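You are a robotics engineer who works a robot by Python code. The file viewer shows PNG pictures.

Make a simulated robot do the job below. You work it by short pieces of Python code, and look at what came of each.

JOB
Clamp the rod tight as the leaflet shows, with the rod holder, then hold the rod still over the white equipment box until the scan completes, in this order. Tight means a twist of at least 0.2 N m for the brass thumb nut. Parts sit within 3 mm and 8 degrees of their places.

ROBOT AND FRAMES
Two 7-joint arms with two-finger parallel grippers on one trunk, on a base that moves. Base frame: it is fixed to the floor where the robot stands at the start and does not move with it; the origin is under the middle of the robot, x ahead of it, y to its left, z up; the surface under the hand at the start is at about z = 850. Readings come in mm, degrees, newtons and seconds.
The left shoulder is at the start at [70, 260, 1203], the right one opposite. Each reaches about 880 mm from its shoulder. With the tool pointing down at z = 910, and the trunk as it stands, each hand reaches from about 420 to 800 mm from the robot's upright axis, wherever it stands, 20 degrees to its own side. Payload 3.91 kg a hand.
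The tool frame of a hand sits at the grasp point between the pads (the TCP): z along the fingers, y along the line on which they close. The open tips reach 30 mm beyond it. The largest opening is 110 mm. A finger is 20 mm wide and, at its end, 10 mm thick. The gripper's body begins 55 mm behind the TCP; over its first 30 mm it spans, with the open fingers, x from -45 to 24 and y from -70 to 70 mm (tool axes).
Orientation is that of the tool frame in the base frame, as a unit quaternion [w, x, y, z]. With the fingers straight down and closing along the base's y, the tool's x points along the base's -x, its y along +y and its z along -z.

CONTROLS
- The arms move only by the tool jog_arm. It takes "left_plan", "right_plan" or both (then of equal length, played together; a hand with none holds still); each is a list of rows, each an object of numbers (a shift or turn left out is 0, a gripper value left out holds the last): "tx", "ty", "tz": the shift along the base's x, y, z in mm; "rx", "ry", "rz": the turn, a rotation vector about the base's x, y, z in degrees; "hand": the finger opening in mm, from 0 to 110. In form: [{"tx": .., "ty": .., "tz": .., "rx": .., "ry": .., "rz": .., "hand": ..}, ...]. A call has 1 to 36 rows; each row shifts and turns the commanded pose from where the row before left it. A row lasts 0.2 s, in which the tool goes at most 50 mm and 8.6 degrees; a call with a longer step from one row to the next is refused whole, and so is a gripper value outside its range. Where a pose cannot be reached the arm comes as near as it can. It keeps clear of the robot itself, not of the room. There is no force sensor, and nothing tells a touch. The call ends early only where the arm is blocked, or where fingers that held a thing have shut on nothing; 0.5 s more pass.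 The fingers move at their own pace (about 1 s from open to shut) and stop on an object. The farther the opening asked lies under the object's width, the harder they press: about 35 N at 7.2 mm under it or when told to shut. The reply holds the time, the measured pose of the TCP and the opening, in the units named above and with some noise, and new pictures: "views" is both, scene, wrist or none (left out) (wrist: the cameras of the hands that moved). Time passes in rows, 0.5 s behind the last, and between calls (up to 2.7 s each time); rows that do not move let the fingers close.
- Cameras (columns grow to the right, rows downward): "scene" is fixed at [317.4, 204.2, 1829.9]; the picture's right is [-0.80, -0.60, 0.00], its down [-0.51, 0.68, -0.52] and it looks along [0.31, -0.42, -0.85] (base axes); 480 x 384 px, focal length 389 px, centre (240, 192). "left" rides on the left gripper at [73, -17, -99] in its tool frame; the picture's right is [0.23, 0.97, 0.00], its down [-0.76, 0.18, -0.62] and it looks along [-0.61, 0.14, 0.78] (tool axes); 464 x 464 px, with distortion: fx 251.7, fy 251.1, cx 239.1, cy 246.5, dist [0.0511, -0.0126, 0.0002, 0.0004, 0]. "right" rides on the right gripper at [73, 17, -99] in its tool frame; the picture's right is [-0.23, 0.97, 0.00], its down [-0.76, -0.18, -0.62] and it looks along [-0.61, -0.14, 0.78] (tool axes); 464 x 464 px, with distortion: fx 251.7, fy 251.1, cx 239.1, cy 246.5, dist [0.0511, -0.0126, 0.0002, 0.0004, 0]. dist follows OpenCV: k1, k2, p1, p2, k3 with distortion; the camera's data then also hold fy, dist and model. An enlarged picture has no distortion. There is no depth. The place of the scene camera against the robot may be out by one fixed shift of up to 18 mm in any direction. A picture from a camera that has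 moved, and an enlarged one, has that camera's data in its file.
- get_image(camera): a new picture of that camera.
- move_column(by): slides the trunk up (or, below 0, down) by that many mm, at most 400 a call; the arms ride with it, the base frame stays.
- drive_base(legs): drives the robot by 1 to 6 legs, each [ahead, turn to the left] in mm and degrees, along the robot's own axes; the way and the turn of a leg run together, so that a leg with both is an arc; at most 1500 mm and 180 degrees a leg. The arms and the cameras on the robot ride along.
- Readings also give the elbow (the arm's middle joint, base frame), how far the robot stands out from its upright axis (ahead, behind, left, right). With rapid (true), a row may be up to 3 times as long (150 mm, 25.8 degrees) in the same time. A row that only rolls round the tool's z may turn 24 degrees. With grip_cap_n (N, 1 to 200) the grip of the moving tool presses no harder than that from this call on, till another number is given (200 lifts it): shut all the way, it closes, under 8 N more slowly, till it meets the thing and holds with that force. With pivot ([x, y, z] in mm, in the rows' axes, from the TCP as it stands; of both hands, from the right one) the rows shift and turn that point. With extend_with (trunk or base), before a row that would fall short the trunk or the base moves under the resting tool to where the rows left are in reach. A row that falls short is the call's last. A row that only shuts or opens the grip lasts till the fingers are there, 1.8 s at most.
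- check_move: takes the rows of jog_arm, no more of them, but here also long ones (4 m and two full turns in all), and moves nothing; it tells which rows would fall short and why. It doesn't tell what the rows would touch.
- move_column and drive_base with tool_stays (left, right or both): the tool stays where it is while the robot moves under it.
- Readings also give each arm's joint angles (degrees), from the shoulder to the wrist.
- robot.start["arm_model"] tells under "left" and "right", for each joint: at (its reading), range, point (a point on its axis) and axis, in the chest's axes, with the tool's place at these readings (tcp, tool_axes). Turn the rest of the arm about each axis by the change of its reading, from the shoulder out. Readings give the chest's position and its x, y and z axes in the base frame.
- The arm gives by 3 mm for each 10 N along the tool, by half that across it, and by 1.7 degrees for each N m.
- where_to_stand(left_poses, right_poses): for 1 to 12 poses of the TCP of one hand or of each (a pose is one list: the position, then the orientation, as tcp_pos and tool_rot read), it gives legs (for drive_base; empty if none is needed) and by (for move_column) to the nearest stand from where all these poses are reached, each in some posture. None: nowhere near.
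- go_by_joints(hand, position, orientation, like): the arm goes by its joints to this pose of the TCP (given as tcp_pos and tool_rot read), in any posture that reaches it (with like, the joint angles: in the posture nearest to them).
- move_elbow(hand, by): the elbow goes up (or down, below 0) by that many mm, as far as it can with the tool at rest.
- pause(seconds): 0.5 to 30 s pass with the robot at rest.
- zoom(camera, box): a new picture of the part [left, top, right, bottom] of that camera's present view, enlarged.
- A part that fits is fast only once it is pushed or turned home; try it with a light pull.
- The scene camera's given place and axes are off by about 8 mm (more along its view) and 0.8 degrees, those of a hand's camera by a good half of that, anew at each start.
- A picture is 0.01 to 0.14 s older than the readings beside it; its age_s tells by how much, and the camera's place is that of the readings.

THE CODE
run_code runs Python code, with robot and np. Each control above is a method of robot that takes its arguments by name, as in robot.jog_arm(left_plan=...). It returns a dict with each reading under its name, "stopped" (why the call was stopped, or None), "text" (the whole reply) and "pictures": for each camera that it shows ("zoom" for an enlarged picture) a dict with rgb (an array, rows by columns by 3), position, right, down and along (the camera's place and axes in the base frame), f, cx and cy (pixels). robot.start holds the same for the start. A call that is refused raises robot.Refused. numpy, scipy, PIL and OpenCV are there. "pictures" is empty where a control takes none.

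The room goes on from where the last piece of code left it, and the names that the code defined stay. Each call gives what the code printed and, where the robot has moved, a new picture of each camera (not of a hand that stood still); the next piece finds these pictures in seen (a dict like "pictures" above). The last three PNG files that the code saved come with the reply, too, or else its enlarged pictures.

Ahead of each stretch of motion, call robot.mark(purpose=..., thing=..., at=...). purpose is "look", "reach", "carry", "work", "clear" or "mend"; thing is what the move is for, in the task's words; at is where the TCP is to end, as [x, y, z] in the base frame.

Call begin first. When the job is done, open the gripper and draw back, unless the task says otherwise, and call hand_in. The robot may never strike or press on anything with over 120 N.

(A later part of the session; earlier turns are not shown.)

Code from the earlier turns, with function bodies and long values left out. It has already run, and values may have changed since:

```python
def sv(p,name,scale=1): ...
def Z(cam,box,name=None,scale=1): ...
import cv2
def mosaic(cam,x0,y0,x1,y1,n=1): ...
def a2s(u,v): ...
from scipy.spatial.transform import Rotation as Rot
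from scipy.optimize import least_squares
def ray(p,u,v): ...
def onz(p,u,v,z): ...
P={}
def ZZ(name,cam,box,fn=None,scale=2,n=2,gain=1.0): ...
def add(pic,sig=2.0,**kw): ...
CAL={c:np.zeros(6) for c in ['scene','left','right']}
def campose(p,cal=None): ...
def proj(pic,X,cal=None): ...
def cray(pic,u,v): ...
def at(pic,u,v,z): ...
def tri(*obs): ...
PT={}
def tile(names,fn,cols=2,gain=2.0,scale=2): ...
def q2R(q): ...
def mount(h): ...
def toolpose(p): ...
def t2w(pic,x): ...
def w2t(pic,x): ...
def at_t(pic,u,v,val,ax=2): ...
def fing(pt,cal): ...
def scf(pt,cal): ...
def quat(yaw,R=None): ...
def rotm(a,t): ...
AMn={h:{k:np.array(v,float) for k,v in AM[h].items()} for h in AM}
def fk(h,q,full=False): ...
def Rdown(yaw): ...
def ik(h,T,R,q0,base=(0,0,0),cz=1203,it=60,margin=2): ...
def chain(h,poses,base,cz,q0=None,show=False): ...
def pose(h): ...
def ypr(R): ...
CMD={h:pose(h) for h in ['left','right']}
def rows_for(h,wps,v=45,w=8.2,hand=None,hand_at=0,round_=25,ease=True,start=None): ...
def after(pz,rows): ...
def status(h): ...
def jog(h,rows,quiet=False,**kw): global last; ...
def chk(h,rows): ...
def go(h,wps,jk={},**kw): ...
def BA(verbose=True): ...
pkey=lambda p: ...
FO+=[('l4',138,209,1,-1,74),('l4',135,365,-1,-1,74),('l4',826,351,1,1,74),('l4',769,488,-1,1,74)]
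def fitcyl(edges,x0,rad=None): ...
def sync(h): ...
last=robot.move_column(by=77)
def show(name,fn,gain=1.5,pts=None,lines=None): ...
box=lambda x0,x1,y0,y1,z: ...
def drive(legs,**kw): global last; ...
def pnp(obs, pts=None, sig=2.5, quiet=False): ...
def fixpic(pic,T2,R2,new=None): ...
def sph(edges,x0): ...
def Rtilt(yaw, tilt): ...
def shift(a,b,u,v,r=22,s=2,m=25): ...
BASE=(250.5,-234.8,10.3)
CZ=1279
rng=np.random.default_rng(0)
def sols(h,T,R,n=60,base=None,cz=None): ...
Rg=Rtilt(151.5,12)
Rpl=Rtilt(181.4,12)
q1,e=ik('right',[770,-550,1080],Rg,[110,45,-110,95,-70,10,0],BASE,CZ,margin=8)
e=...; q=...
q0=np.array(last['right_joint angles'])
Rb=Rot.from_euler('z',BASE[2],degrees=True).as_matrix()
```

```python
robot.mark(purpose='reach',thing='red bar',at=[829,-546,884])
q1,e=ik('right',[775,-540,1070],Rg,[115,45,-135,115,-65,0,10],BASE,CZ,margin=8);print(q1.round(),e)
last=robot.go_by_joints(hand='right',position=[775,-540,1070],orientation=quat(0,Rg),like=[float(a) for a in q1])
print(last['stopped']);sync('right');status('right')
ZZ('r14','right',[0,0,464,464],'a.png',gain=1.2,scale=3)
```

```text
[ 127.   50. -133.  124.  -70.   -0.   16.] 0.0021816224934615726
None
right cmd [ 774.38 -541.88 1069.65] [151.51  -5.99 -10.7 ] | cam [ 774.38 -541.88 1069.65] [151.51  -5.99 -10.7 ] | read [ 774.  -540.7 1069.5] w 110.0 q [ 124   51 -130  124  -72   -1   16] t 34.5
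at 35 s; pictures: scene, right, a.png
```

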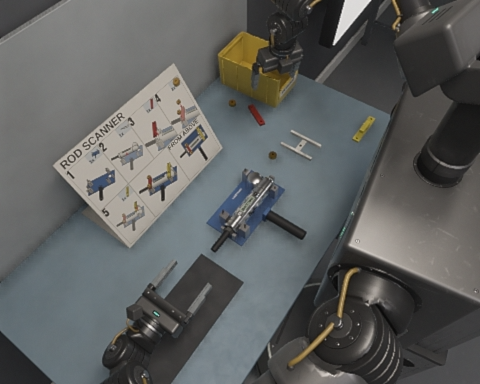

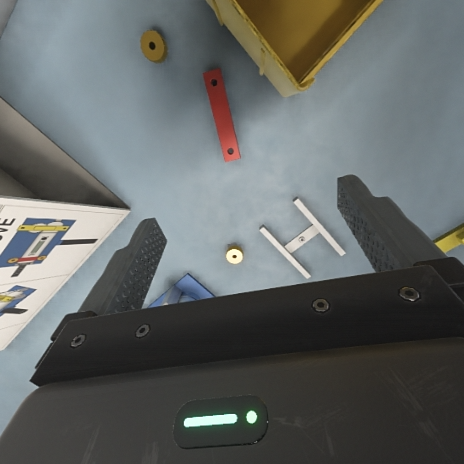

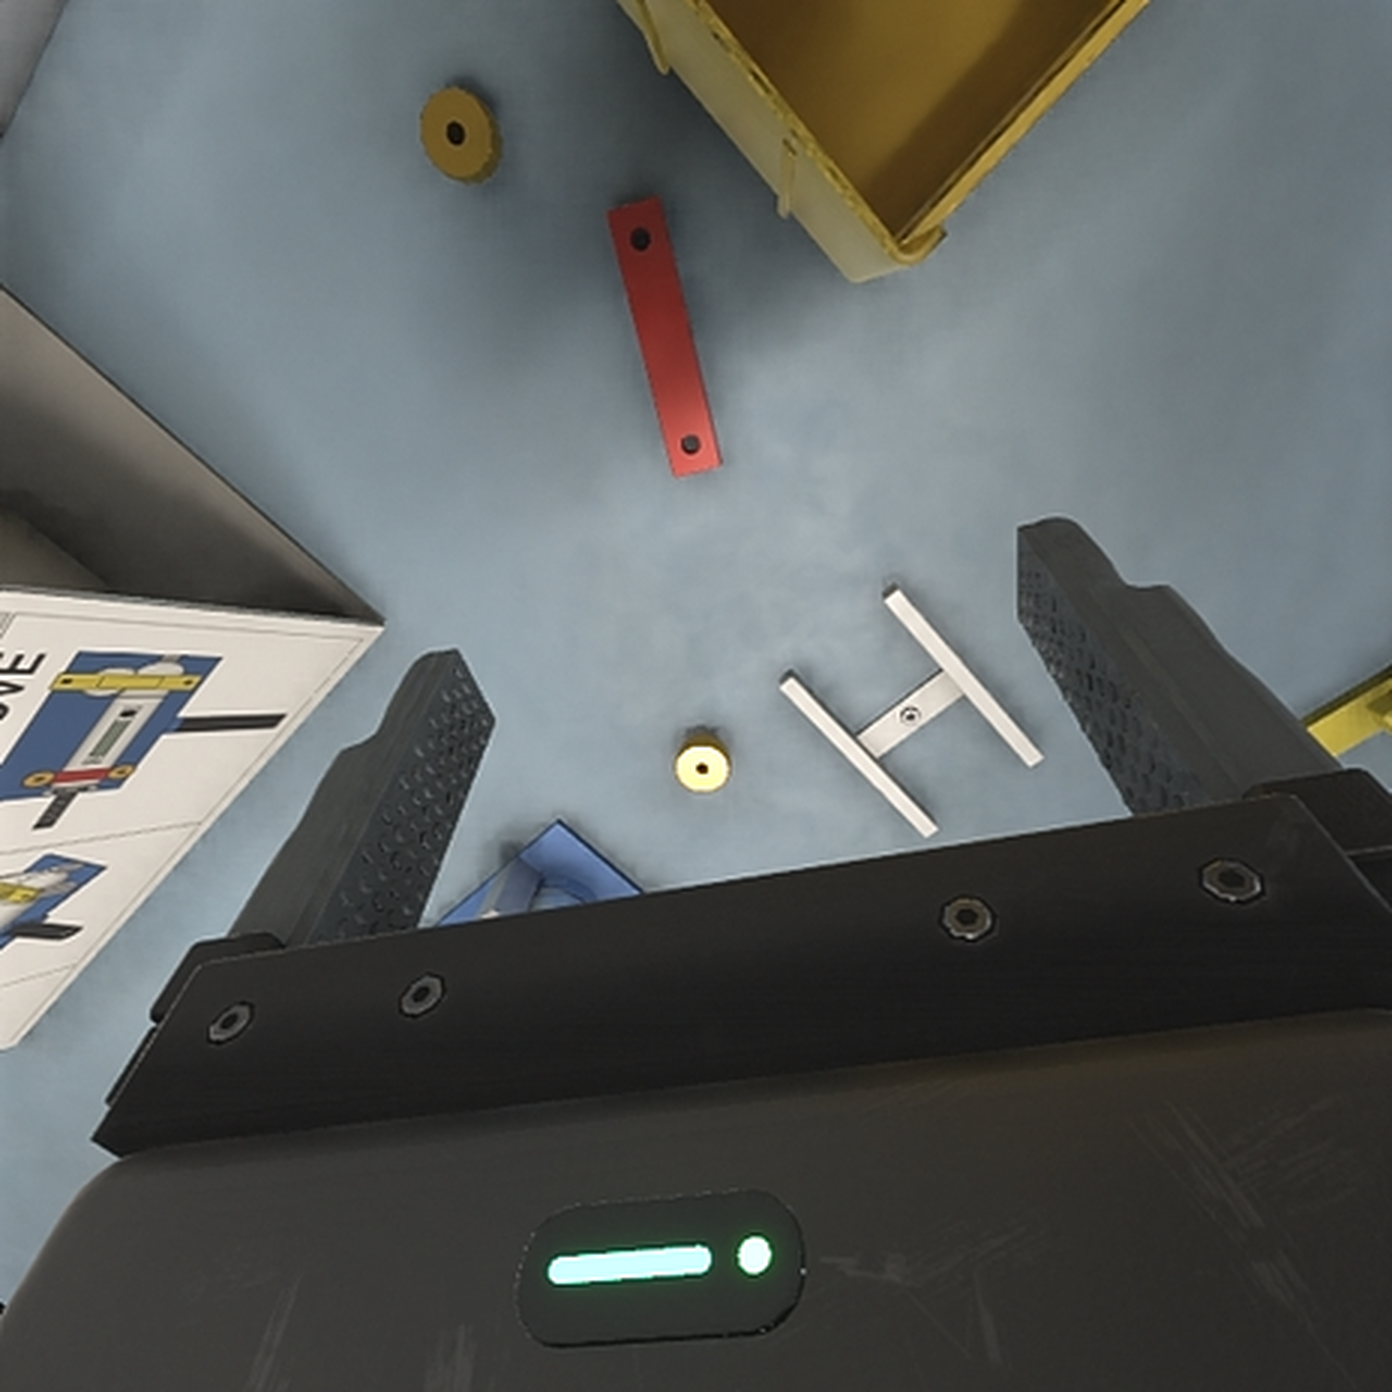

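```python
add('r14',nut2=(456,133),red1=(640,238),red2=(690,443),nut1=(702,768),redB=(608,212),redA=(675,478),redD=(721,463),Hs=(910,715),H1=(1043,757),H3=(926,837),H4=(779,683),H2=(896,590))
BA(['plNT','sN','sF','red1','red2','nut1','nut2'])
c=(PT['red1']+PT['red2'])/2;d=PT['red1']-PT['red2'];yaw=np.degrees(np.arctan2(d[1],d[0]));d/=np.linalg.norm(d);print(c,yaw)
Rg=Rtilt(180+yaw,12)
gp=c-5*d;Tg=gp-Rg@[0,0,27];Tg[2]=c[2]-6.3+30*np.cos(np.radians(12))+10*np.sin(np.radians(12));print(Tg,Tg+Rg@[73,17,-99])
sync('right')
go('right',[(Tg+[-3,2,80],Rg),(Tg+[0,0,22],Rg)],hand=40,v=40)
ZZ('r15','right',[140,90,340,290],'a.png',gain=1.2,scale=3)
ZZ('s22','scene',[215,55,315,135],'b.png',gain=1.6)
ZZ('l23','left',[90,30,200,140],'c.png',gain=1.3)
```

```text
cost 54.37684033862893 n 281
scene [-7.11 -0.72 11.07  0.74 -0.56  0.39] +- [2.25 2.23 1.8  0.15 0.14 0.12]
left [10.75 -1.12  2.67 -0.01 -0.55  0.1 ] +- [0.32 0.31 0.31 0.11 0.1  0.09]
right [-0.94 -1.57 -7.65 -0.08 -0.86  0.32] +- [0.37 0.33 0.4  0.1  0.11 0.07]
  pe left [ 314  -41 1212] [-0.65  0.09  0.2   0.02  0.01  0.09]
  pe left [ 596   -2 1085] [-0.15 -0.89 -0.1   0.05 -0.   -0.01]
  pe left [ 625  154 1043] [ 0.26  1.66 -0.31 -0.13 -0.03 -0.13]
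  pe left [ 662 -320 1038] [ 0.   -1.13  0.34  0.04 -0.02 -0.01]
  pe left [ 667 -308 1108] [ 0.97  0.28 -0.57  0.01  0.03  0.07]
  pe right [ 330 -412 1235] [-0.02  0.33 -0.32 -0.02 -0.01 -0.01]
  pe right [ 330 -412 1312] [-0.06  0.25 -0.27  0.01  0.02  0.05]
  pe right [ 647 -583 1312] [ 0.05  0.19 -0.17  0.01  0.    0.02]
  pe right [ 648 -582 1312] [-0.03  0.12  0.01 -0.   -0.01  0.01]
  pe right [ 810 -580 1182] [-1.16  0.72 -0.08 -0.06 -0.11 -0.  ]
  pe scene [ 317  204 1830] [-0.1   0.11  0.06 -0.01 -0.03  0.02]
bad ('l13', 'bFT', array([7.17, 0.36]))
nut1 [ 698.09 -441.6   865.05] [0.55 0.52 0.83]
nut2 [ 934.78 -544.89  865.06] [0.85 0.75 0.85]
plNT [ 594.55 -140.83  857.  ] [0.42 0.48 0.71]
red1 [ 871.52 -570.23  858.7 ] [0.77 0.73 0.91]
red2 [ 808.42 -536.02  858.68] [0.66 0.64 0.89]
sF [ 677.69 -170.53  922.63] [0.48 0.66 0.66]
sN [ 605.81 -172.21  922.57] [0.38 0.45 0.63]
[ 839.97 -553.13  858.69] -28.465378190249986
[ 830.64 -548.07  883.81] [ 867.21 -587.24  995.82]
right cmd [ 830.64 -548.07  905.81] [151.53  -5.78 -10.58] | cam [ 830.3  -545.63  903.93] [151.29  -5.71 -10.09] | read [ 830.3 -544.9  904.7] w 40.3 q [  96   48 -125  101  -59  -14    0] t 36.2
at 36 s; pictures: scene, right, a.png, b.png, c.png
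```

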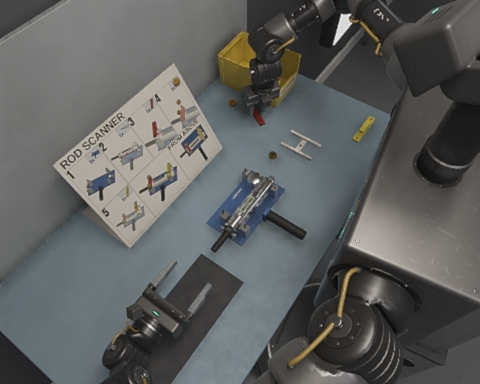

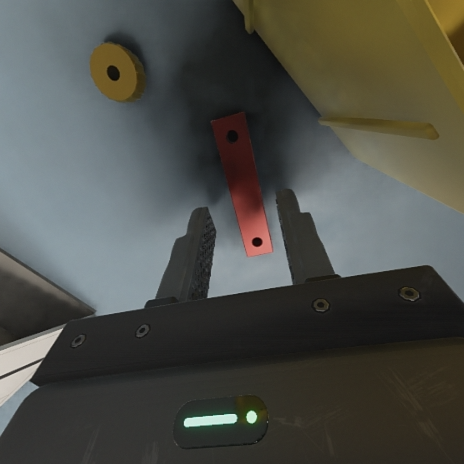

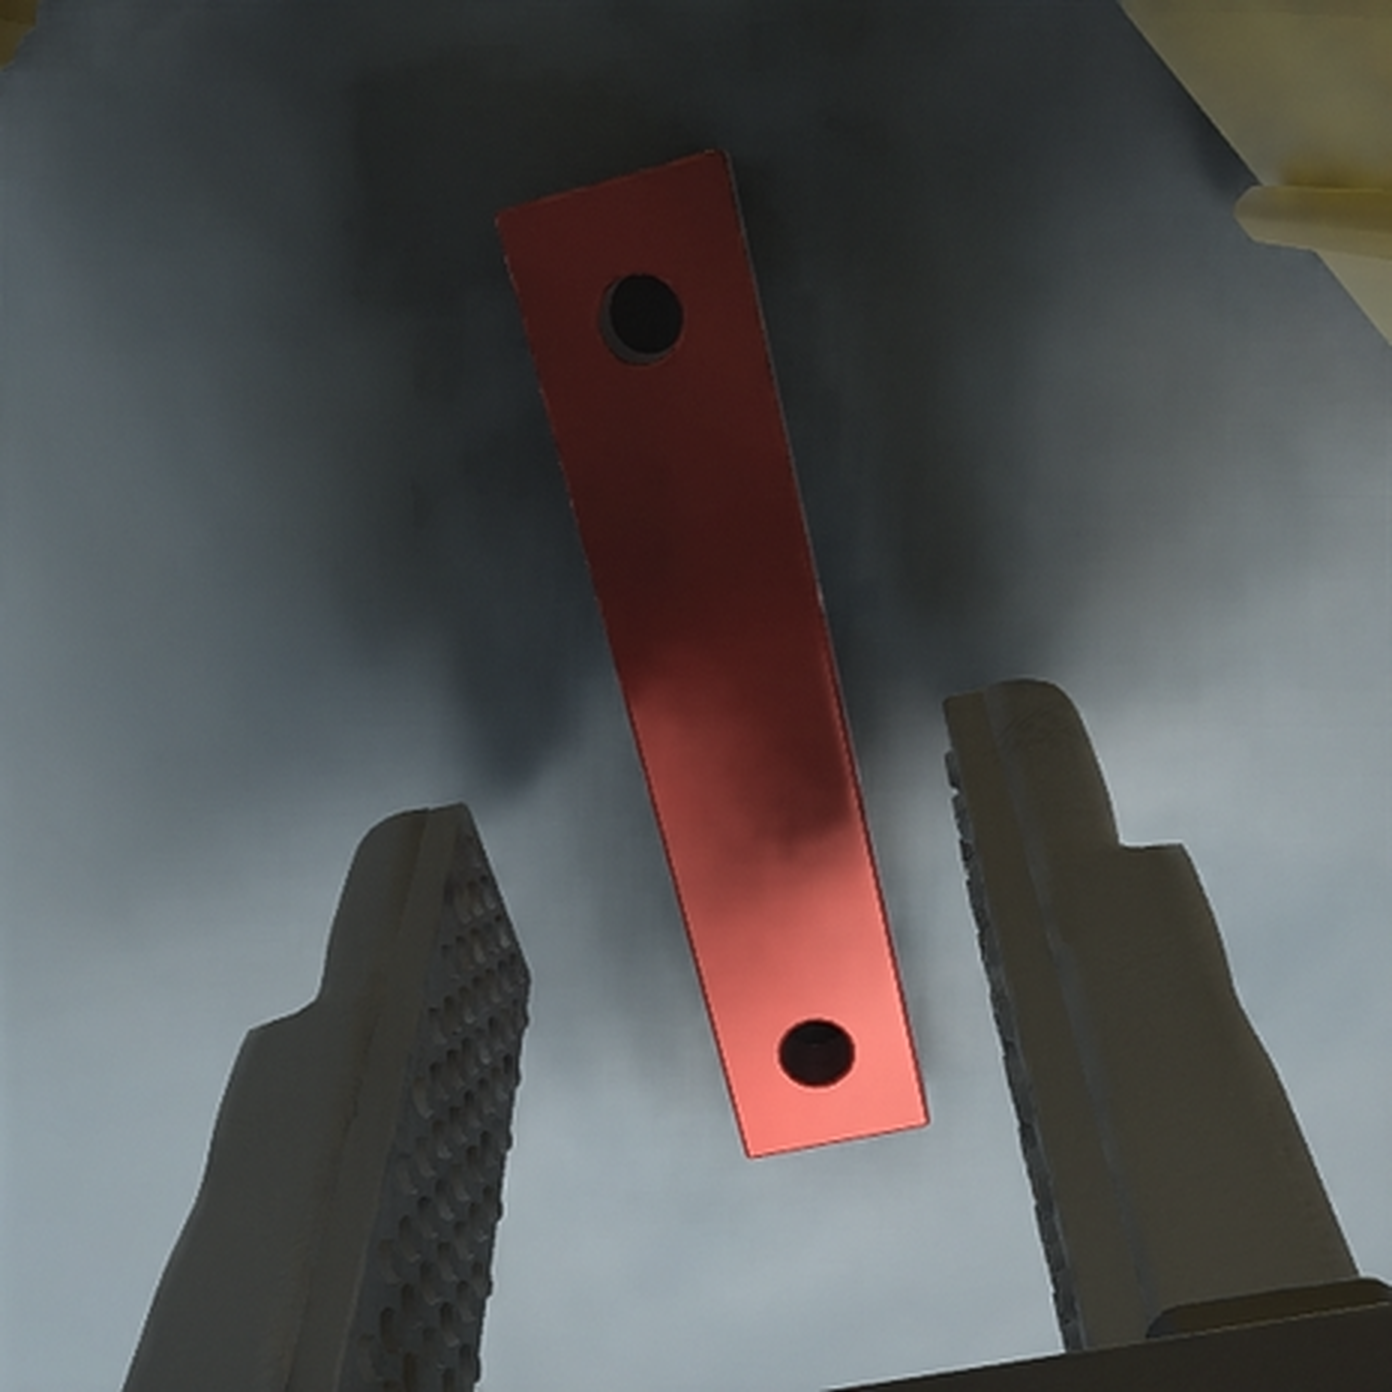

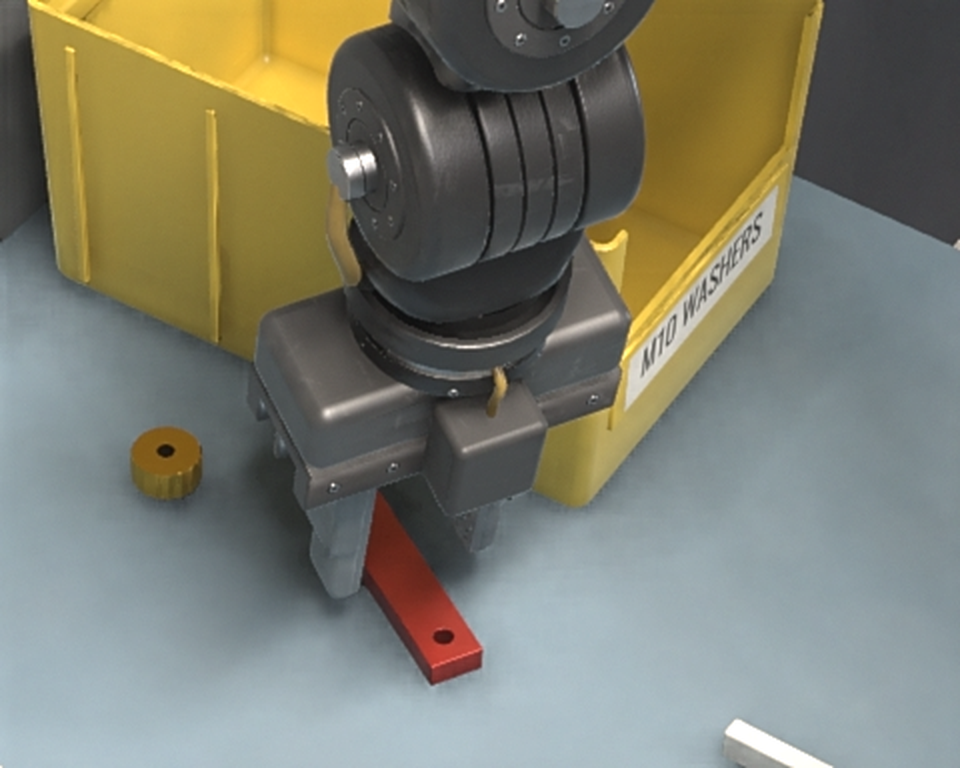

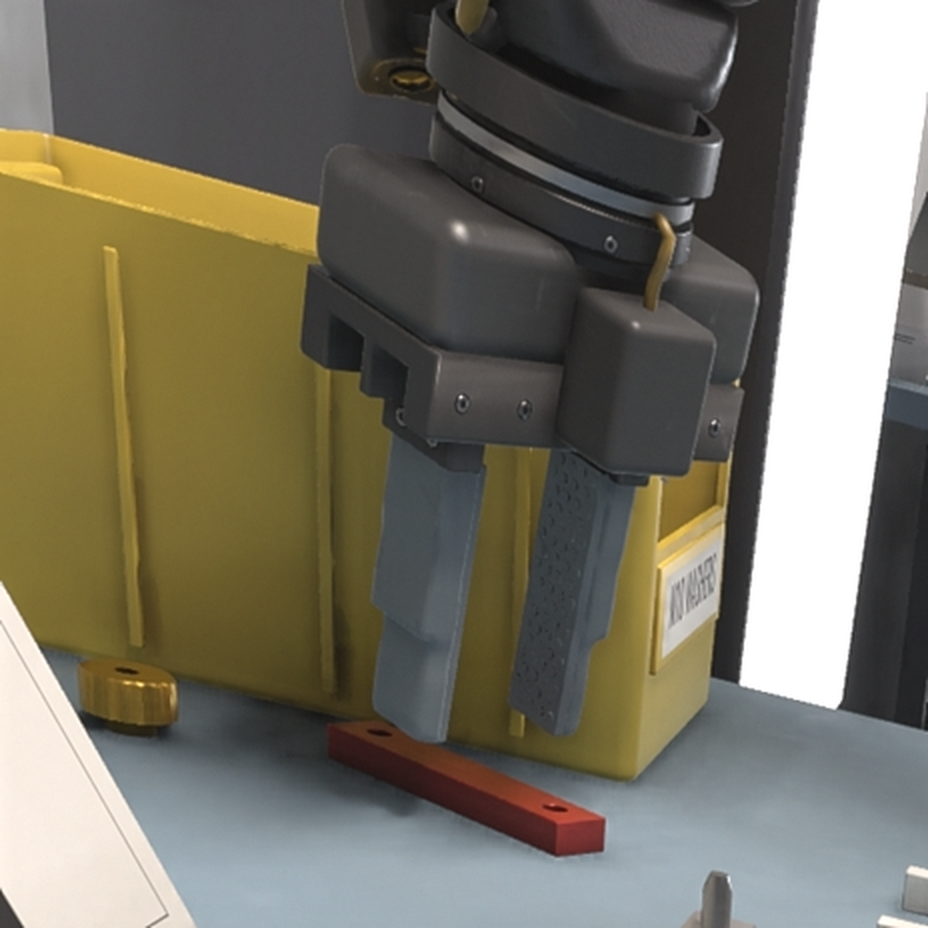

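```python
ob=dict(red1=(641,319),red2=(817,1053),redB=(495,217),redC=(724,149),redA=(748,1160),redD=(929,1124))
add('r15',sig=3,**ob);FO+=[('r15',466,802,1,-1,40.3),('r15',532,975,-1,-1,40.3),('r15',942,698,1,1,40.3)]
print(fing(PT,CAL)[-6:]*5)
T,R=pnp([('r15',n)+uv for n,uv in ob.items()])
CMD['right']=(T,R)
go('right',[(Tg,Rg)],v=10)
jog('right',[dict(hand=0)])
ZZ('r16','right',[140,90,340,290],'a.png',gain=1.5,scale=3)
ZZ('l24','left',[100,65,180,145],'c.png',gain=1.3)
```

```text
[ 6.7  -1.61  6.17  3.31 -5.88  0.89]
pnp d [-0.33  0.4   0.16  0.01  0.02  0.03] -> [ 829.96 -545.24  904.09] [151.32  -5.7  -10.08] res [ 0.86 -3.15 -0.81  0.46  0.54 -0.9  -1.7   2.99  2.03  0.1  -0.74  0.64]
right cmd [ 830.64 -548.07  883.81] [151.53  -5.78 -10.58] | cam [ 832.56 -548.72  885.45] [151.88  -5.57 -10.95] | read [ 832.3 -547.2  884.4] w 40.3 q [  91   49 -122   99  -58  -16   -3] t 37.5
right cmd [ 830.64 -548.07  883.81] [151.53  -5.78 -10.58] | cam [ 832.64 -548.49  885.46] [151.88  -5.56 -10.94] | read [ 832.4 -547.   884.3] w 19.2 q [  91   49 -122   99  -58  -16   -3] t 38.3
at 38 s; pictures: scene, right, a.png, c.png
```

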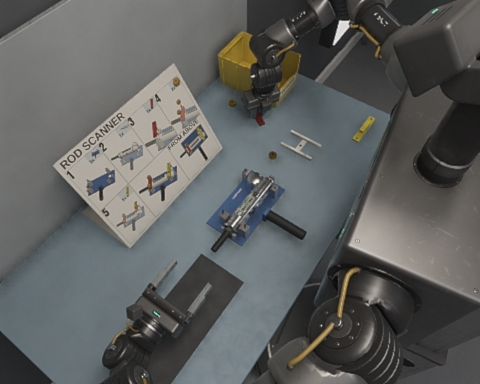

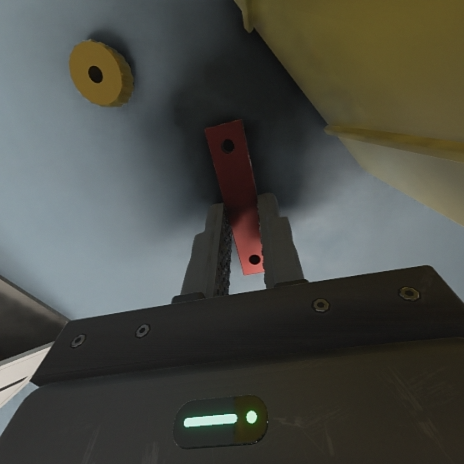

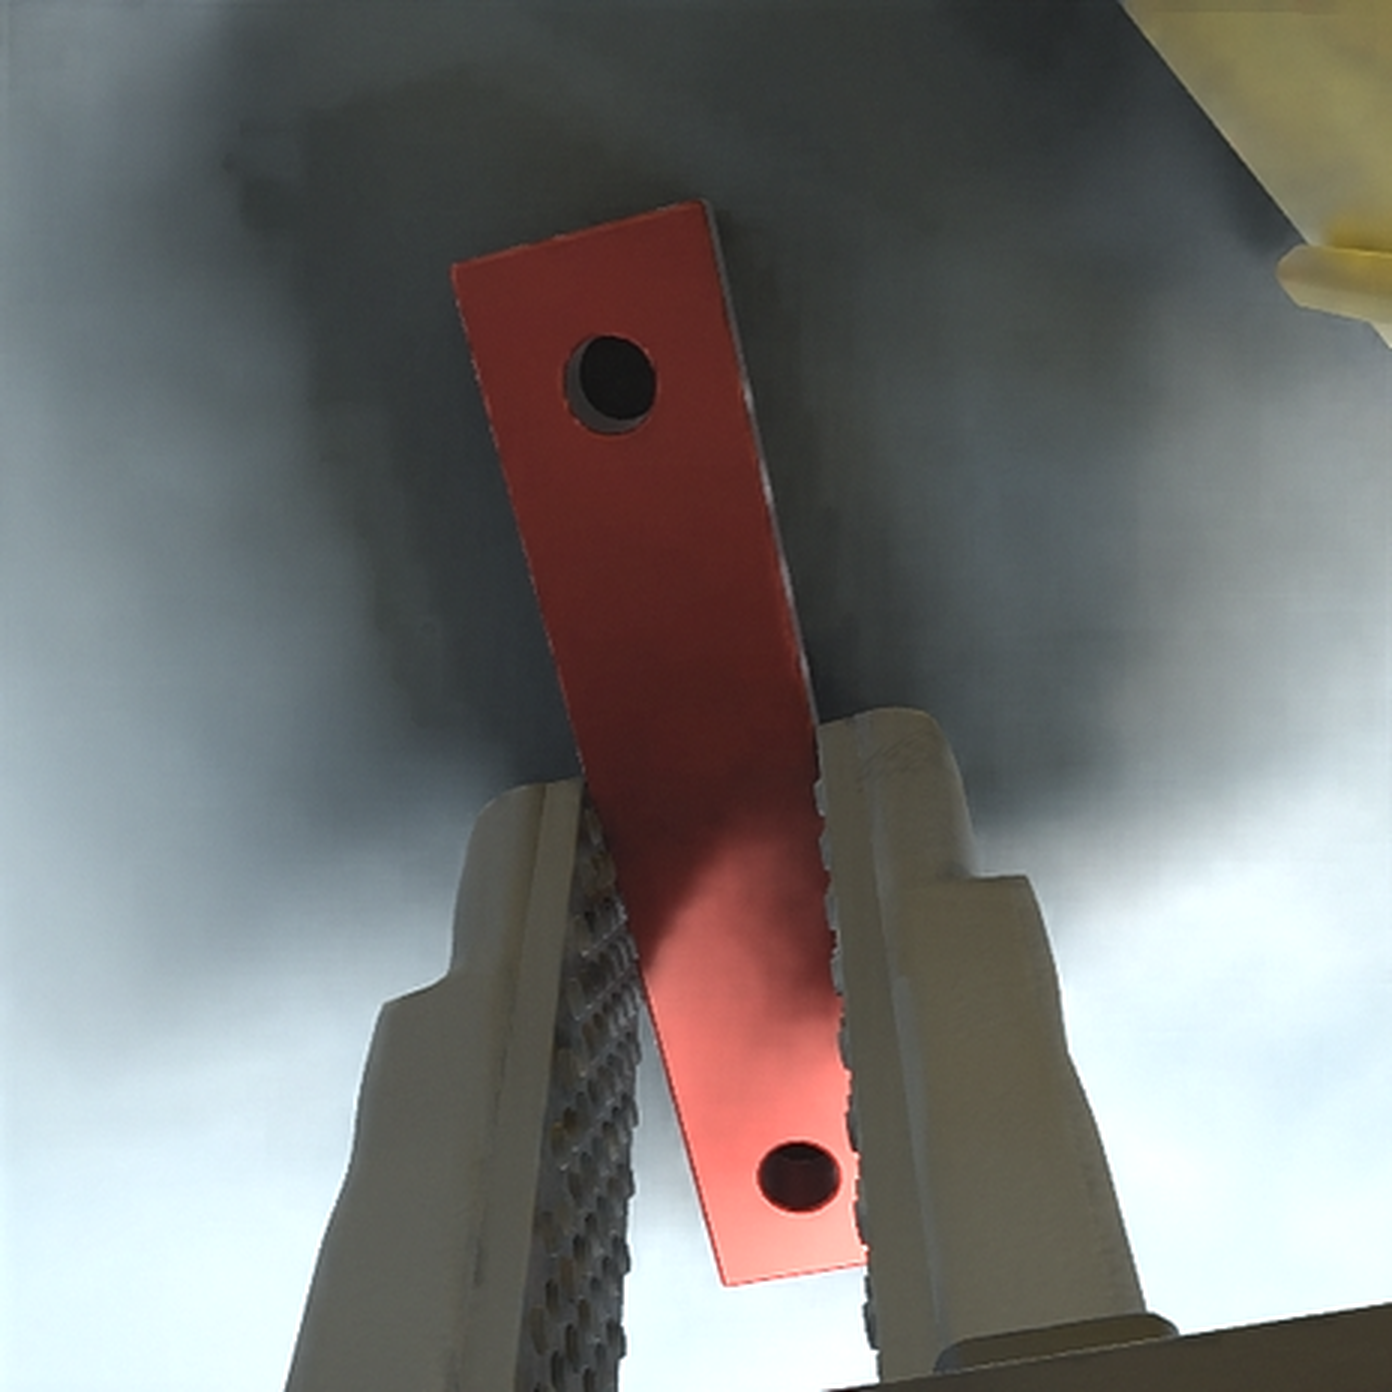

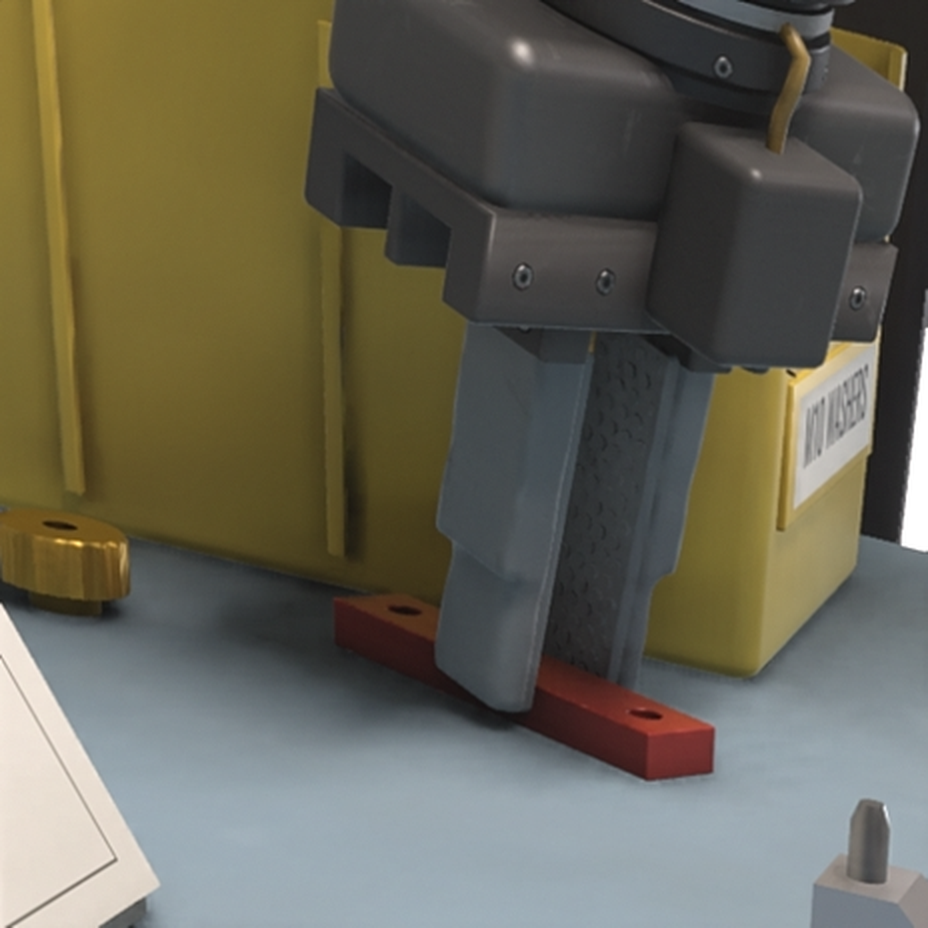

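```python
zt=least_squares(lambda z:np.linalg.norm(at('r16',610,385,z[0])-at('r16',799,1176,z[0]))-71.85,[858.]).x[0]
h1=w2t('r16',at('r16',610,385,zt));h2=w2t('r16',at('r16',799,1176,zt));print(zt,h1,h2)
print('hole dia',np.linalg.norm(at('r16',563,392,zt)-at('r16',658,378,zt)),np.linalg.norm(at('r16',760,1180,zt)-at('r16',839,1172,zt)))
Tp,Rp_=toolpose('r16')
sN,sF=PT['sN'].copy(),PT['sF'].copy()
dy=np.degrees(np.arctan2(*(sF-sN)[1::-1])-np.arctan2(*(Rp_@(h1-h2))[1::-1]))
Rpl=Rot.from_euler('z',dy,degrees=True).as_matrix()@Rp_
Th=(sN+sF)/2+[0,0,8+7]-Rpl@(h1+h2)/2;print(Th,ypr(Rpl))
robot.mark(purpose='carry',thing='red bar',at=[float(Th[0]),float(Th[1]),float(Th[2]-28)])
sync('right')
go('right',[(Tp+[-4,5,55],Rp_),([760,-420,990],Rot.from_euler('z',dy*.4,degrees=True).as_matrix()@Rp_),(Th+[8,-15,25],Rpl),(Th,Rpl)],v=40,round_=15)
ZZ('r17','right',[140,90,340,290],'a.png',gain=1.3,scale=3)
ZZ('l25','left',[160,115,250,205],'b.png',gain=1.3,scale=3)
ZZ('s23','scene',[200,190,280,254],'c.png',gain=1.6)
```

```text
858.026615373818 [38.59 -0.07 36.42] [-31.63  -0.34  21.23]
hole dia 7.488396462835154 7.531807803920375
[ 632.26 -171.97  965.04] [-178.44    0.64  -12.2 ]
right cmd [ 632.26 -171.97  965.04] [-178.44    0.64  -12.2 ] | cam [ 632.82 -171.76  965.12] [-178.87    0.42  -12.21] | read [ 630.8 -171.9  964.5] w 19.2 q [ 101   -9 -115  118  -70  -11   44] t 41.6
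at 42 s; pictures: scene, right, a.png, b.png, c.png
```

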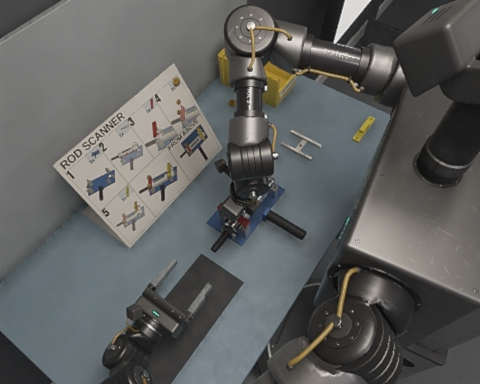

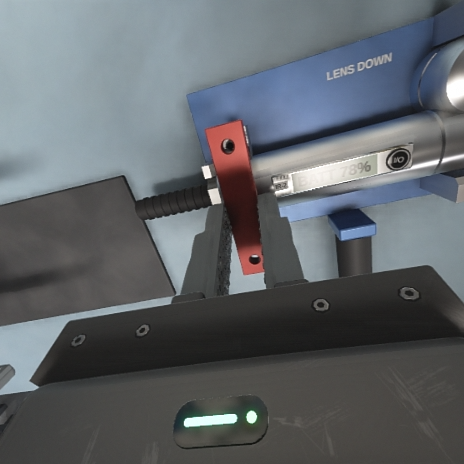

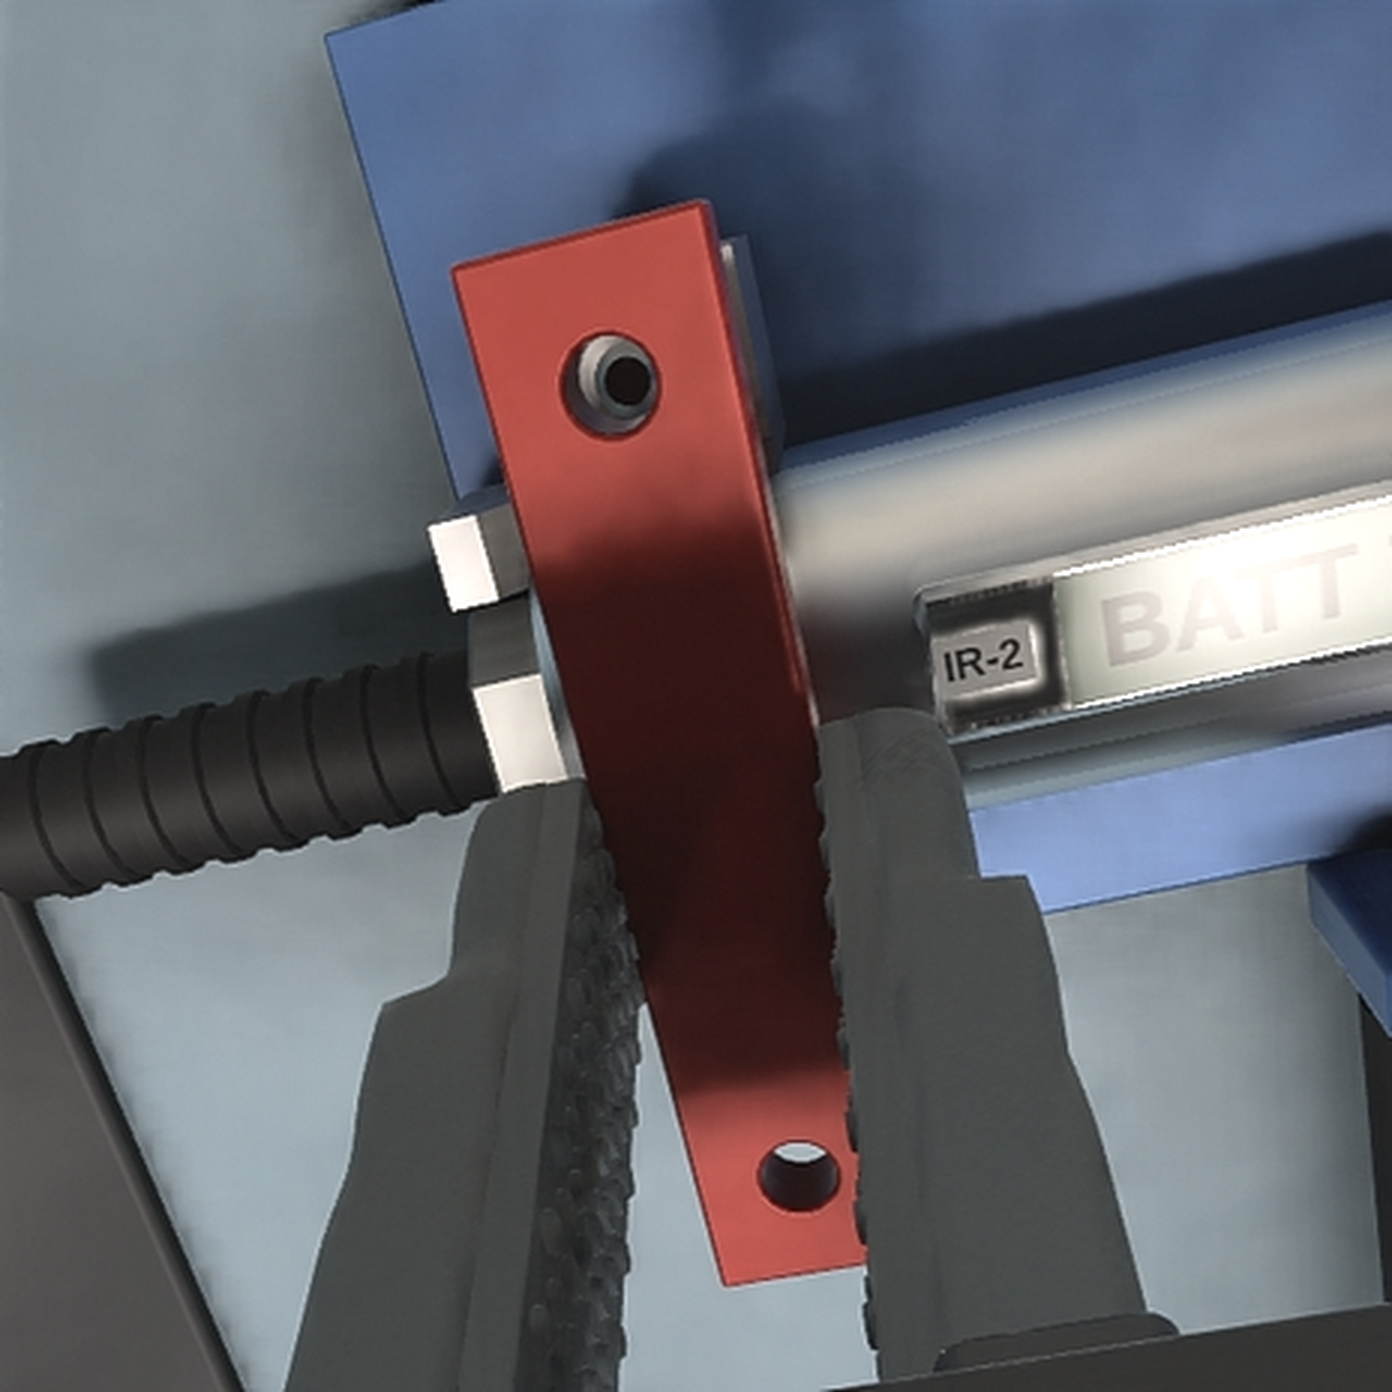

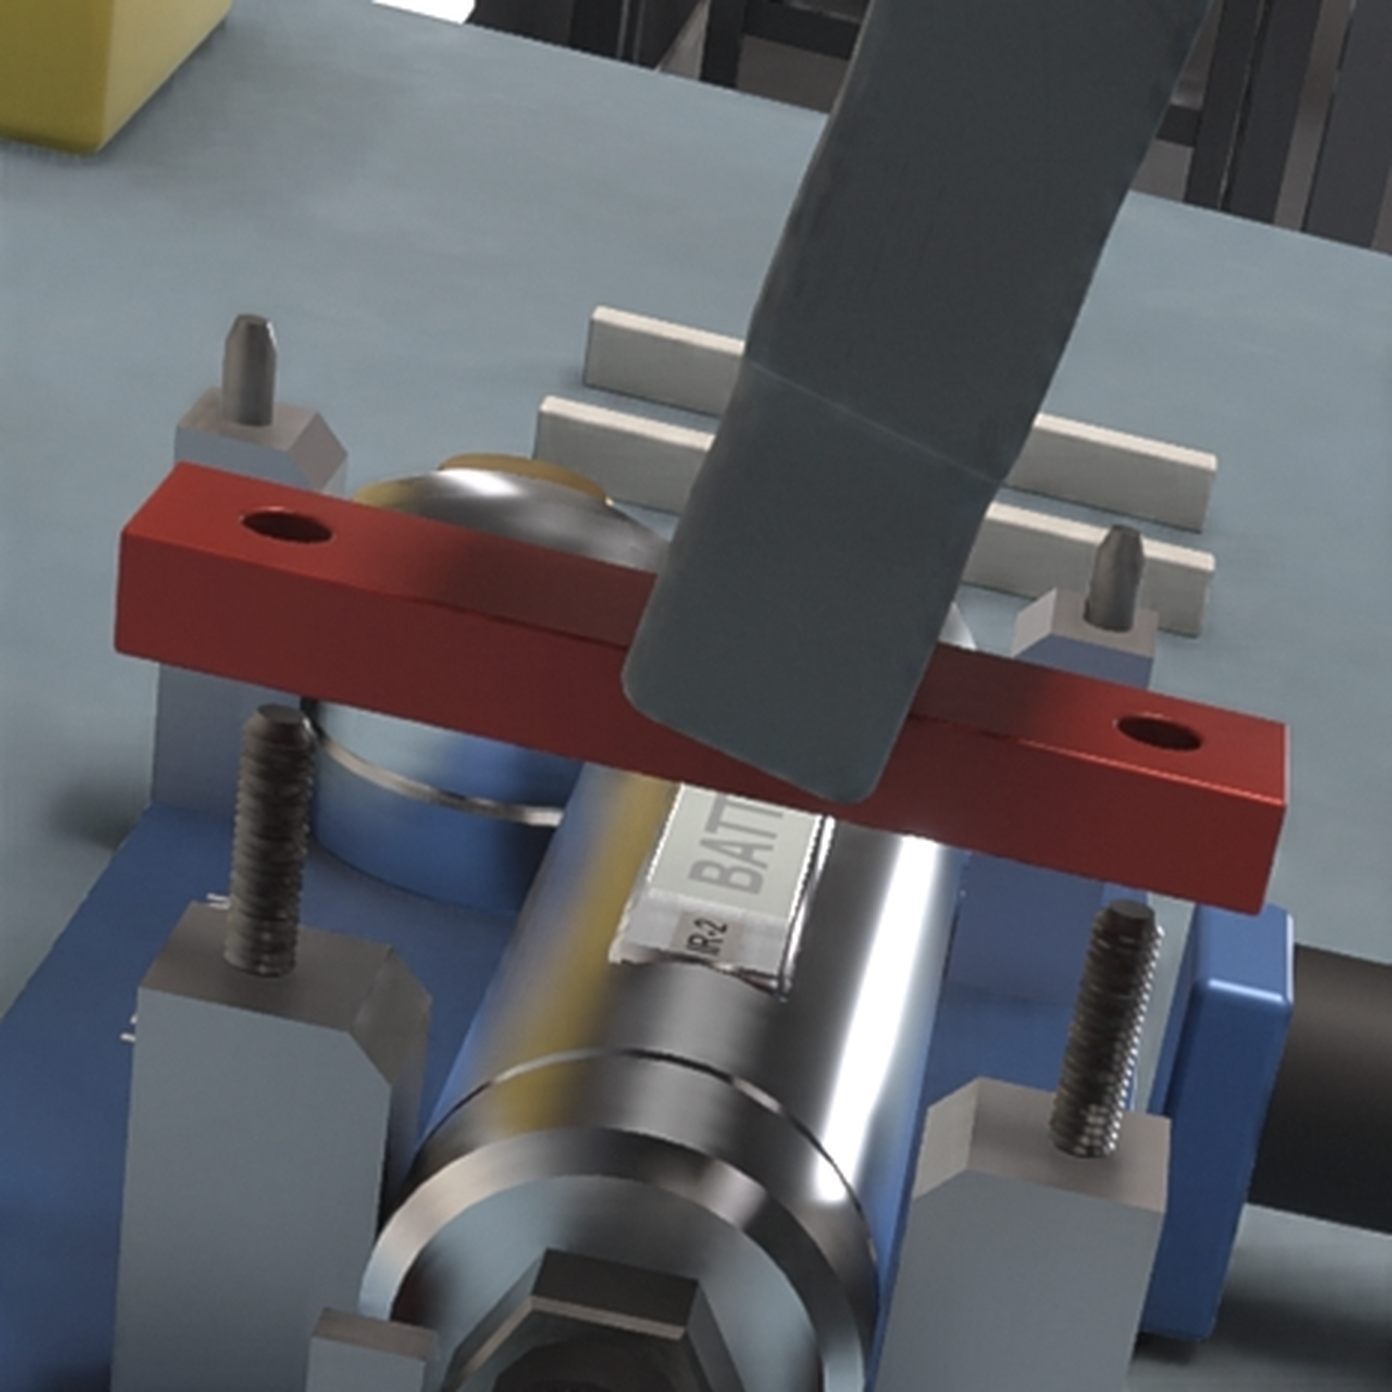

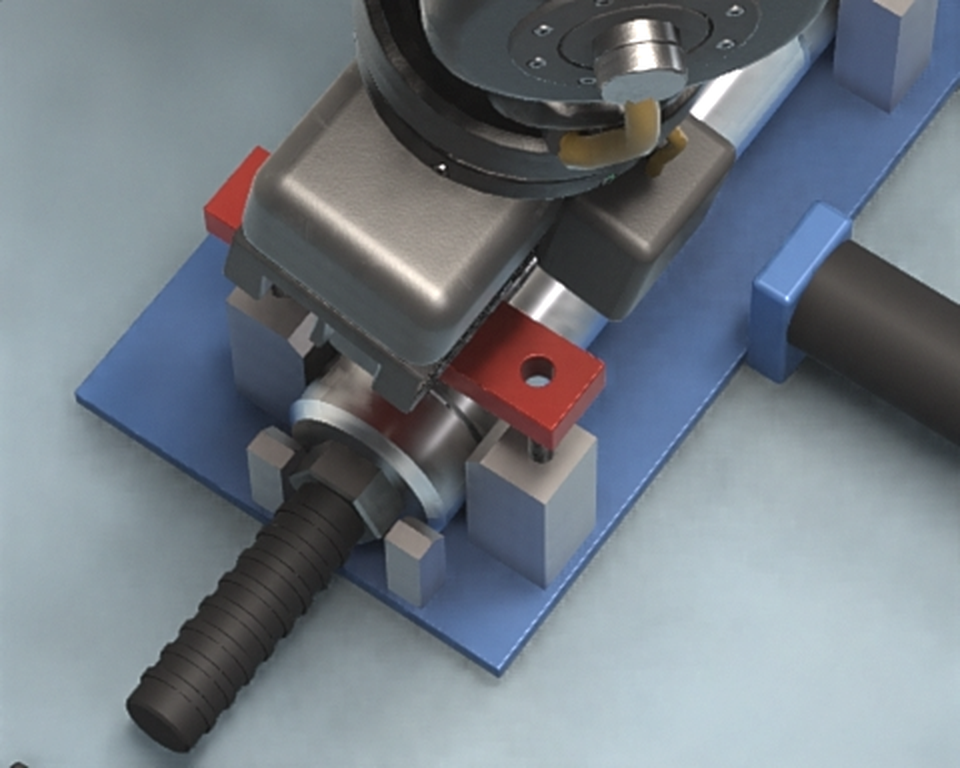

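```python
a=tri(('r17',610,385),('l25',287,525));b=tri(('r17',627,379),('l25',280,714));print(a,b,a[0]-b[0])
a=tri(('s23',538,370),('l25',1159,731));b=tri(('s20',541.5,404),('l25',1130,910));print(a,b,a[0]-b[0])
T,R=pnp([('r17','sF',627,379),('r17','plFT',325,35)])
print(T+R@h1-PT['sF'],T+R@h2-PT['sN'])
e1,e2=at('r17',1045,913,857),at('r17',1305,866,857);print('plate edge yaw',np.degrees(np.arctan2(e2[0]-e1[0],e1[1]-e2[1])))
e1,e2=at('r17',325,35,857),at('r17',457,497,857);print('plate end yaw',np.degrees(np.arctan2(*(e1-e2)[1::-1])))
e=t2w('r17',h1)-t2w('r17',h2);print('bar yaw',np.degrees(np.arctan2(e[1],e[0])),e)
```

```text
(array([ 678.83, -170.89,  939.97]), [0.45, 0.45]) (array([ 678.  , -170.55,  924.8 ]), [0.48, 0.48]) [ 0.83 -0.34 15.16]
(array([ 606.85, -172.79,  939.28]), [0.97, 0.97]) (array([ 606.09, -173.14,  923.85]), [0.86, 0.86]) [ 0.76  0.35 15.44]
pnp d [ 0.33 -0.43  0.58  0.05  0.01  0.38] -> [ 633.15 -172.19  965.7 ] [-178.49    0.55  -12.19] res [ 0.88 -0.55 -1.12  0.72]
[ 0.86 -0.29 15.63] [ 0.91 -0.24 15.69]
plate edge yaw 0.1580686869918365
plate end yaw 1.1560065188642326
bar yaw 0.9170016988380314 [71.84  1.15  0.01]
at 42 s; pictures: none, as the robot has not moved
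```

```python
sync('right')
jog('right',[dict(tx=-.8,ty=.1,rz=.3,tz=-3),dict(tz=-3.2)])
ZZ('r18','right',[140,90,340,290],'a.png',gain=1.3,scale=3)
ZZ('l26','left',[160,115,250,205],'b.png',gain=1.3,scale=3)
ZZ('s24','scene',[200,190,280,254],'c.png',gain=1.6)
```

```text
right cmd [ 632.02 -171.66  958.92] [-178.57    0.48  -12.21] | cam [ 630.69 -172.87  959.88] [-178.46    0.53  -12.15] | read [ 631.  -172.   960.5] w 19.2 q [ 100   -9 -115  118  -70  -12   44] t 42.3
at 42 s; pictures: scene, right, a.png, b.png, c.png
```

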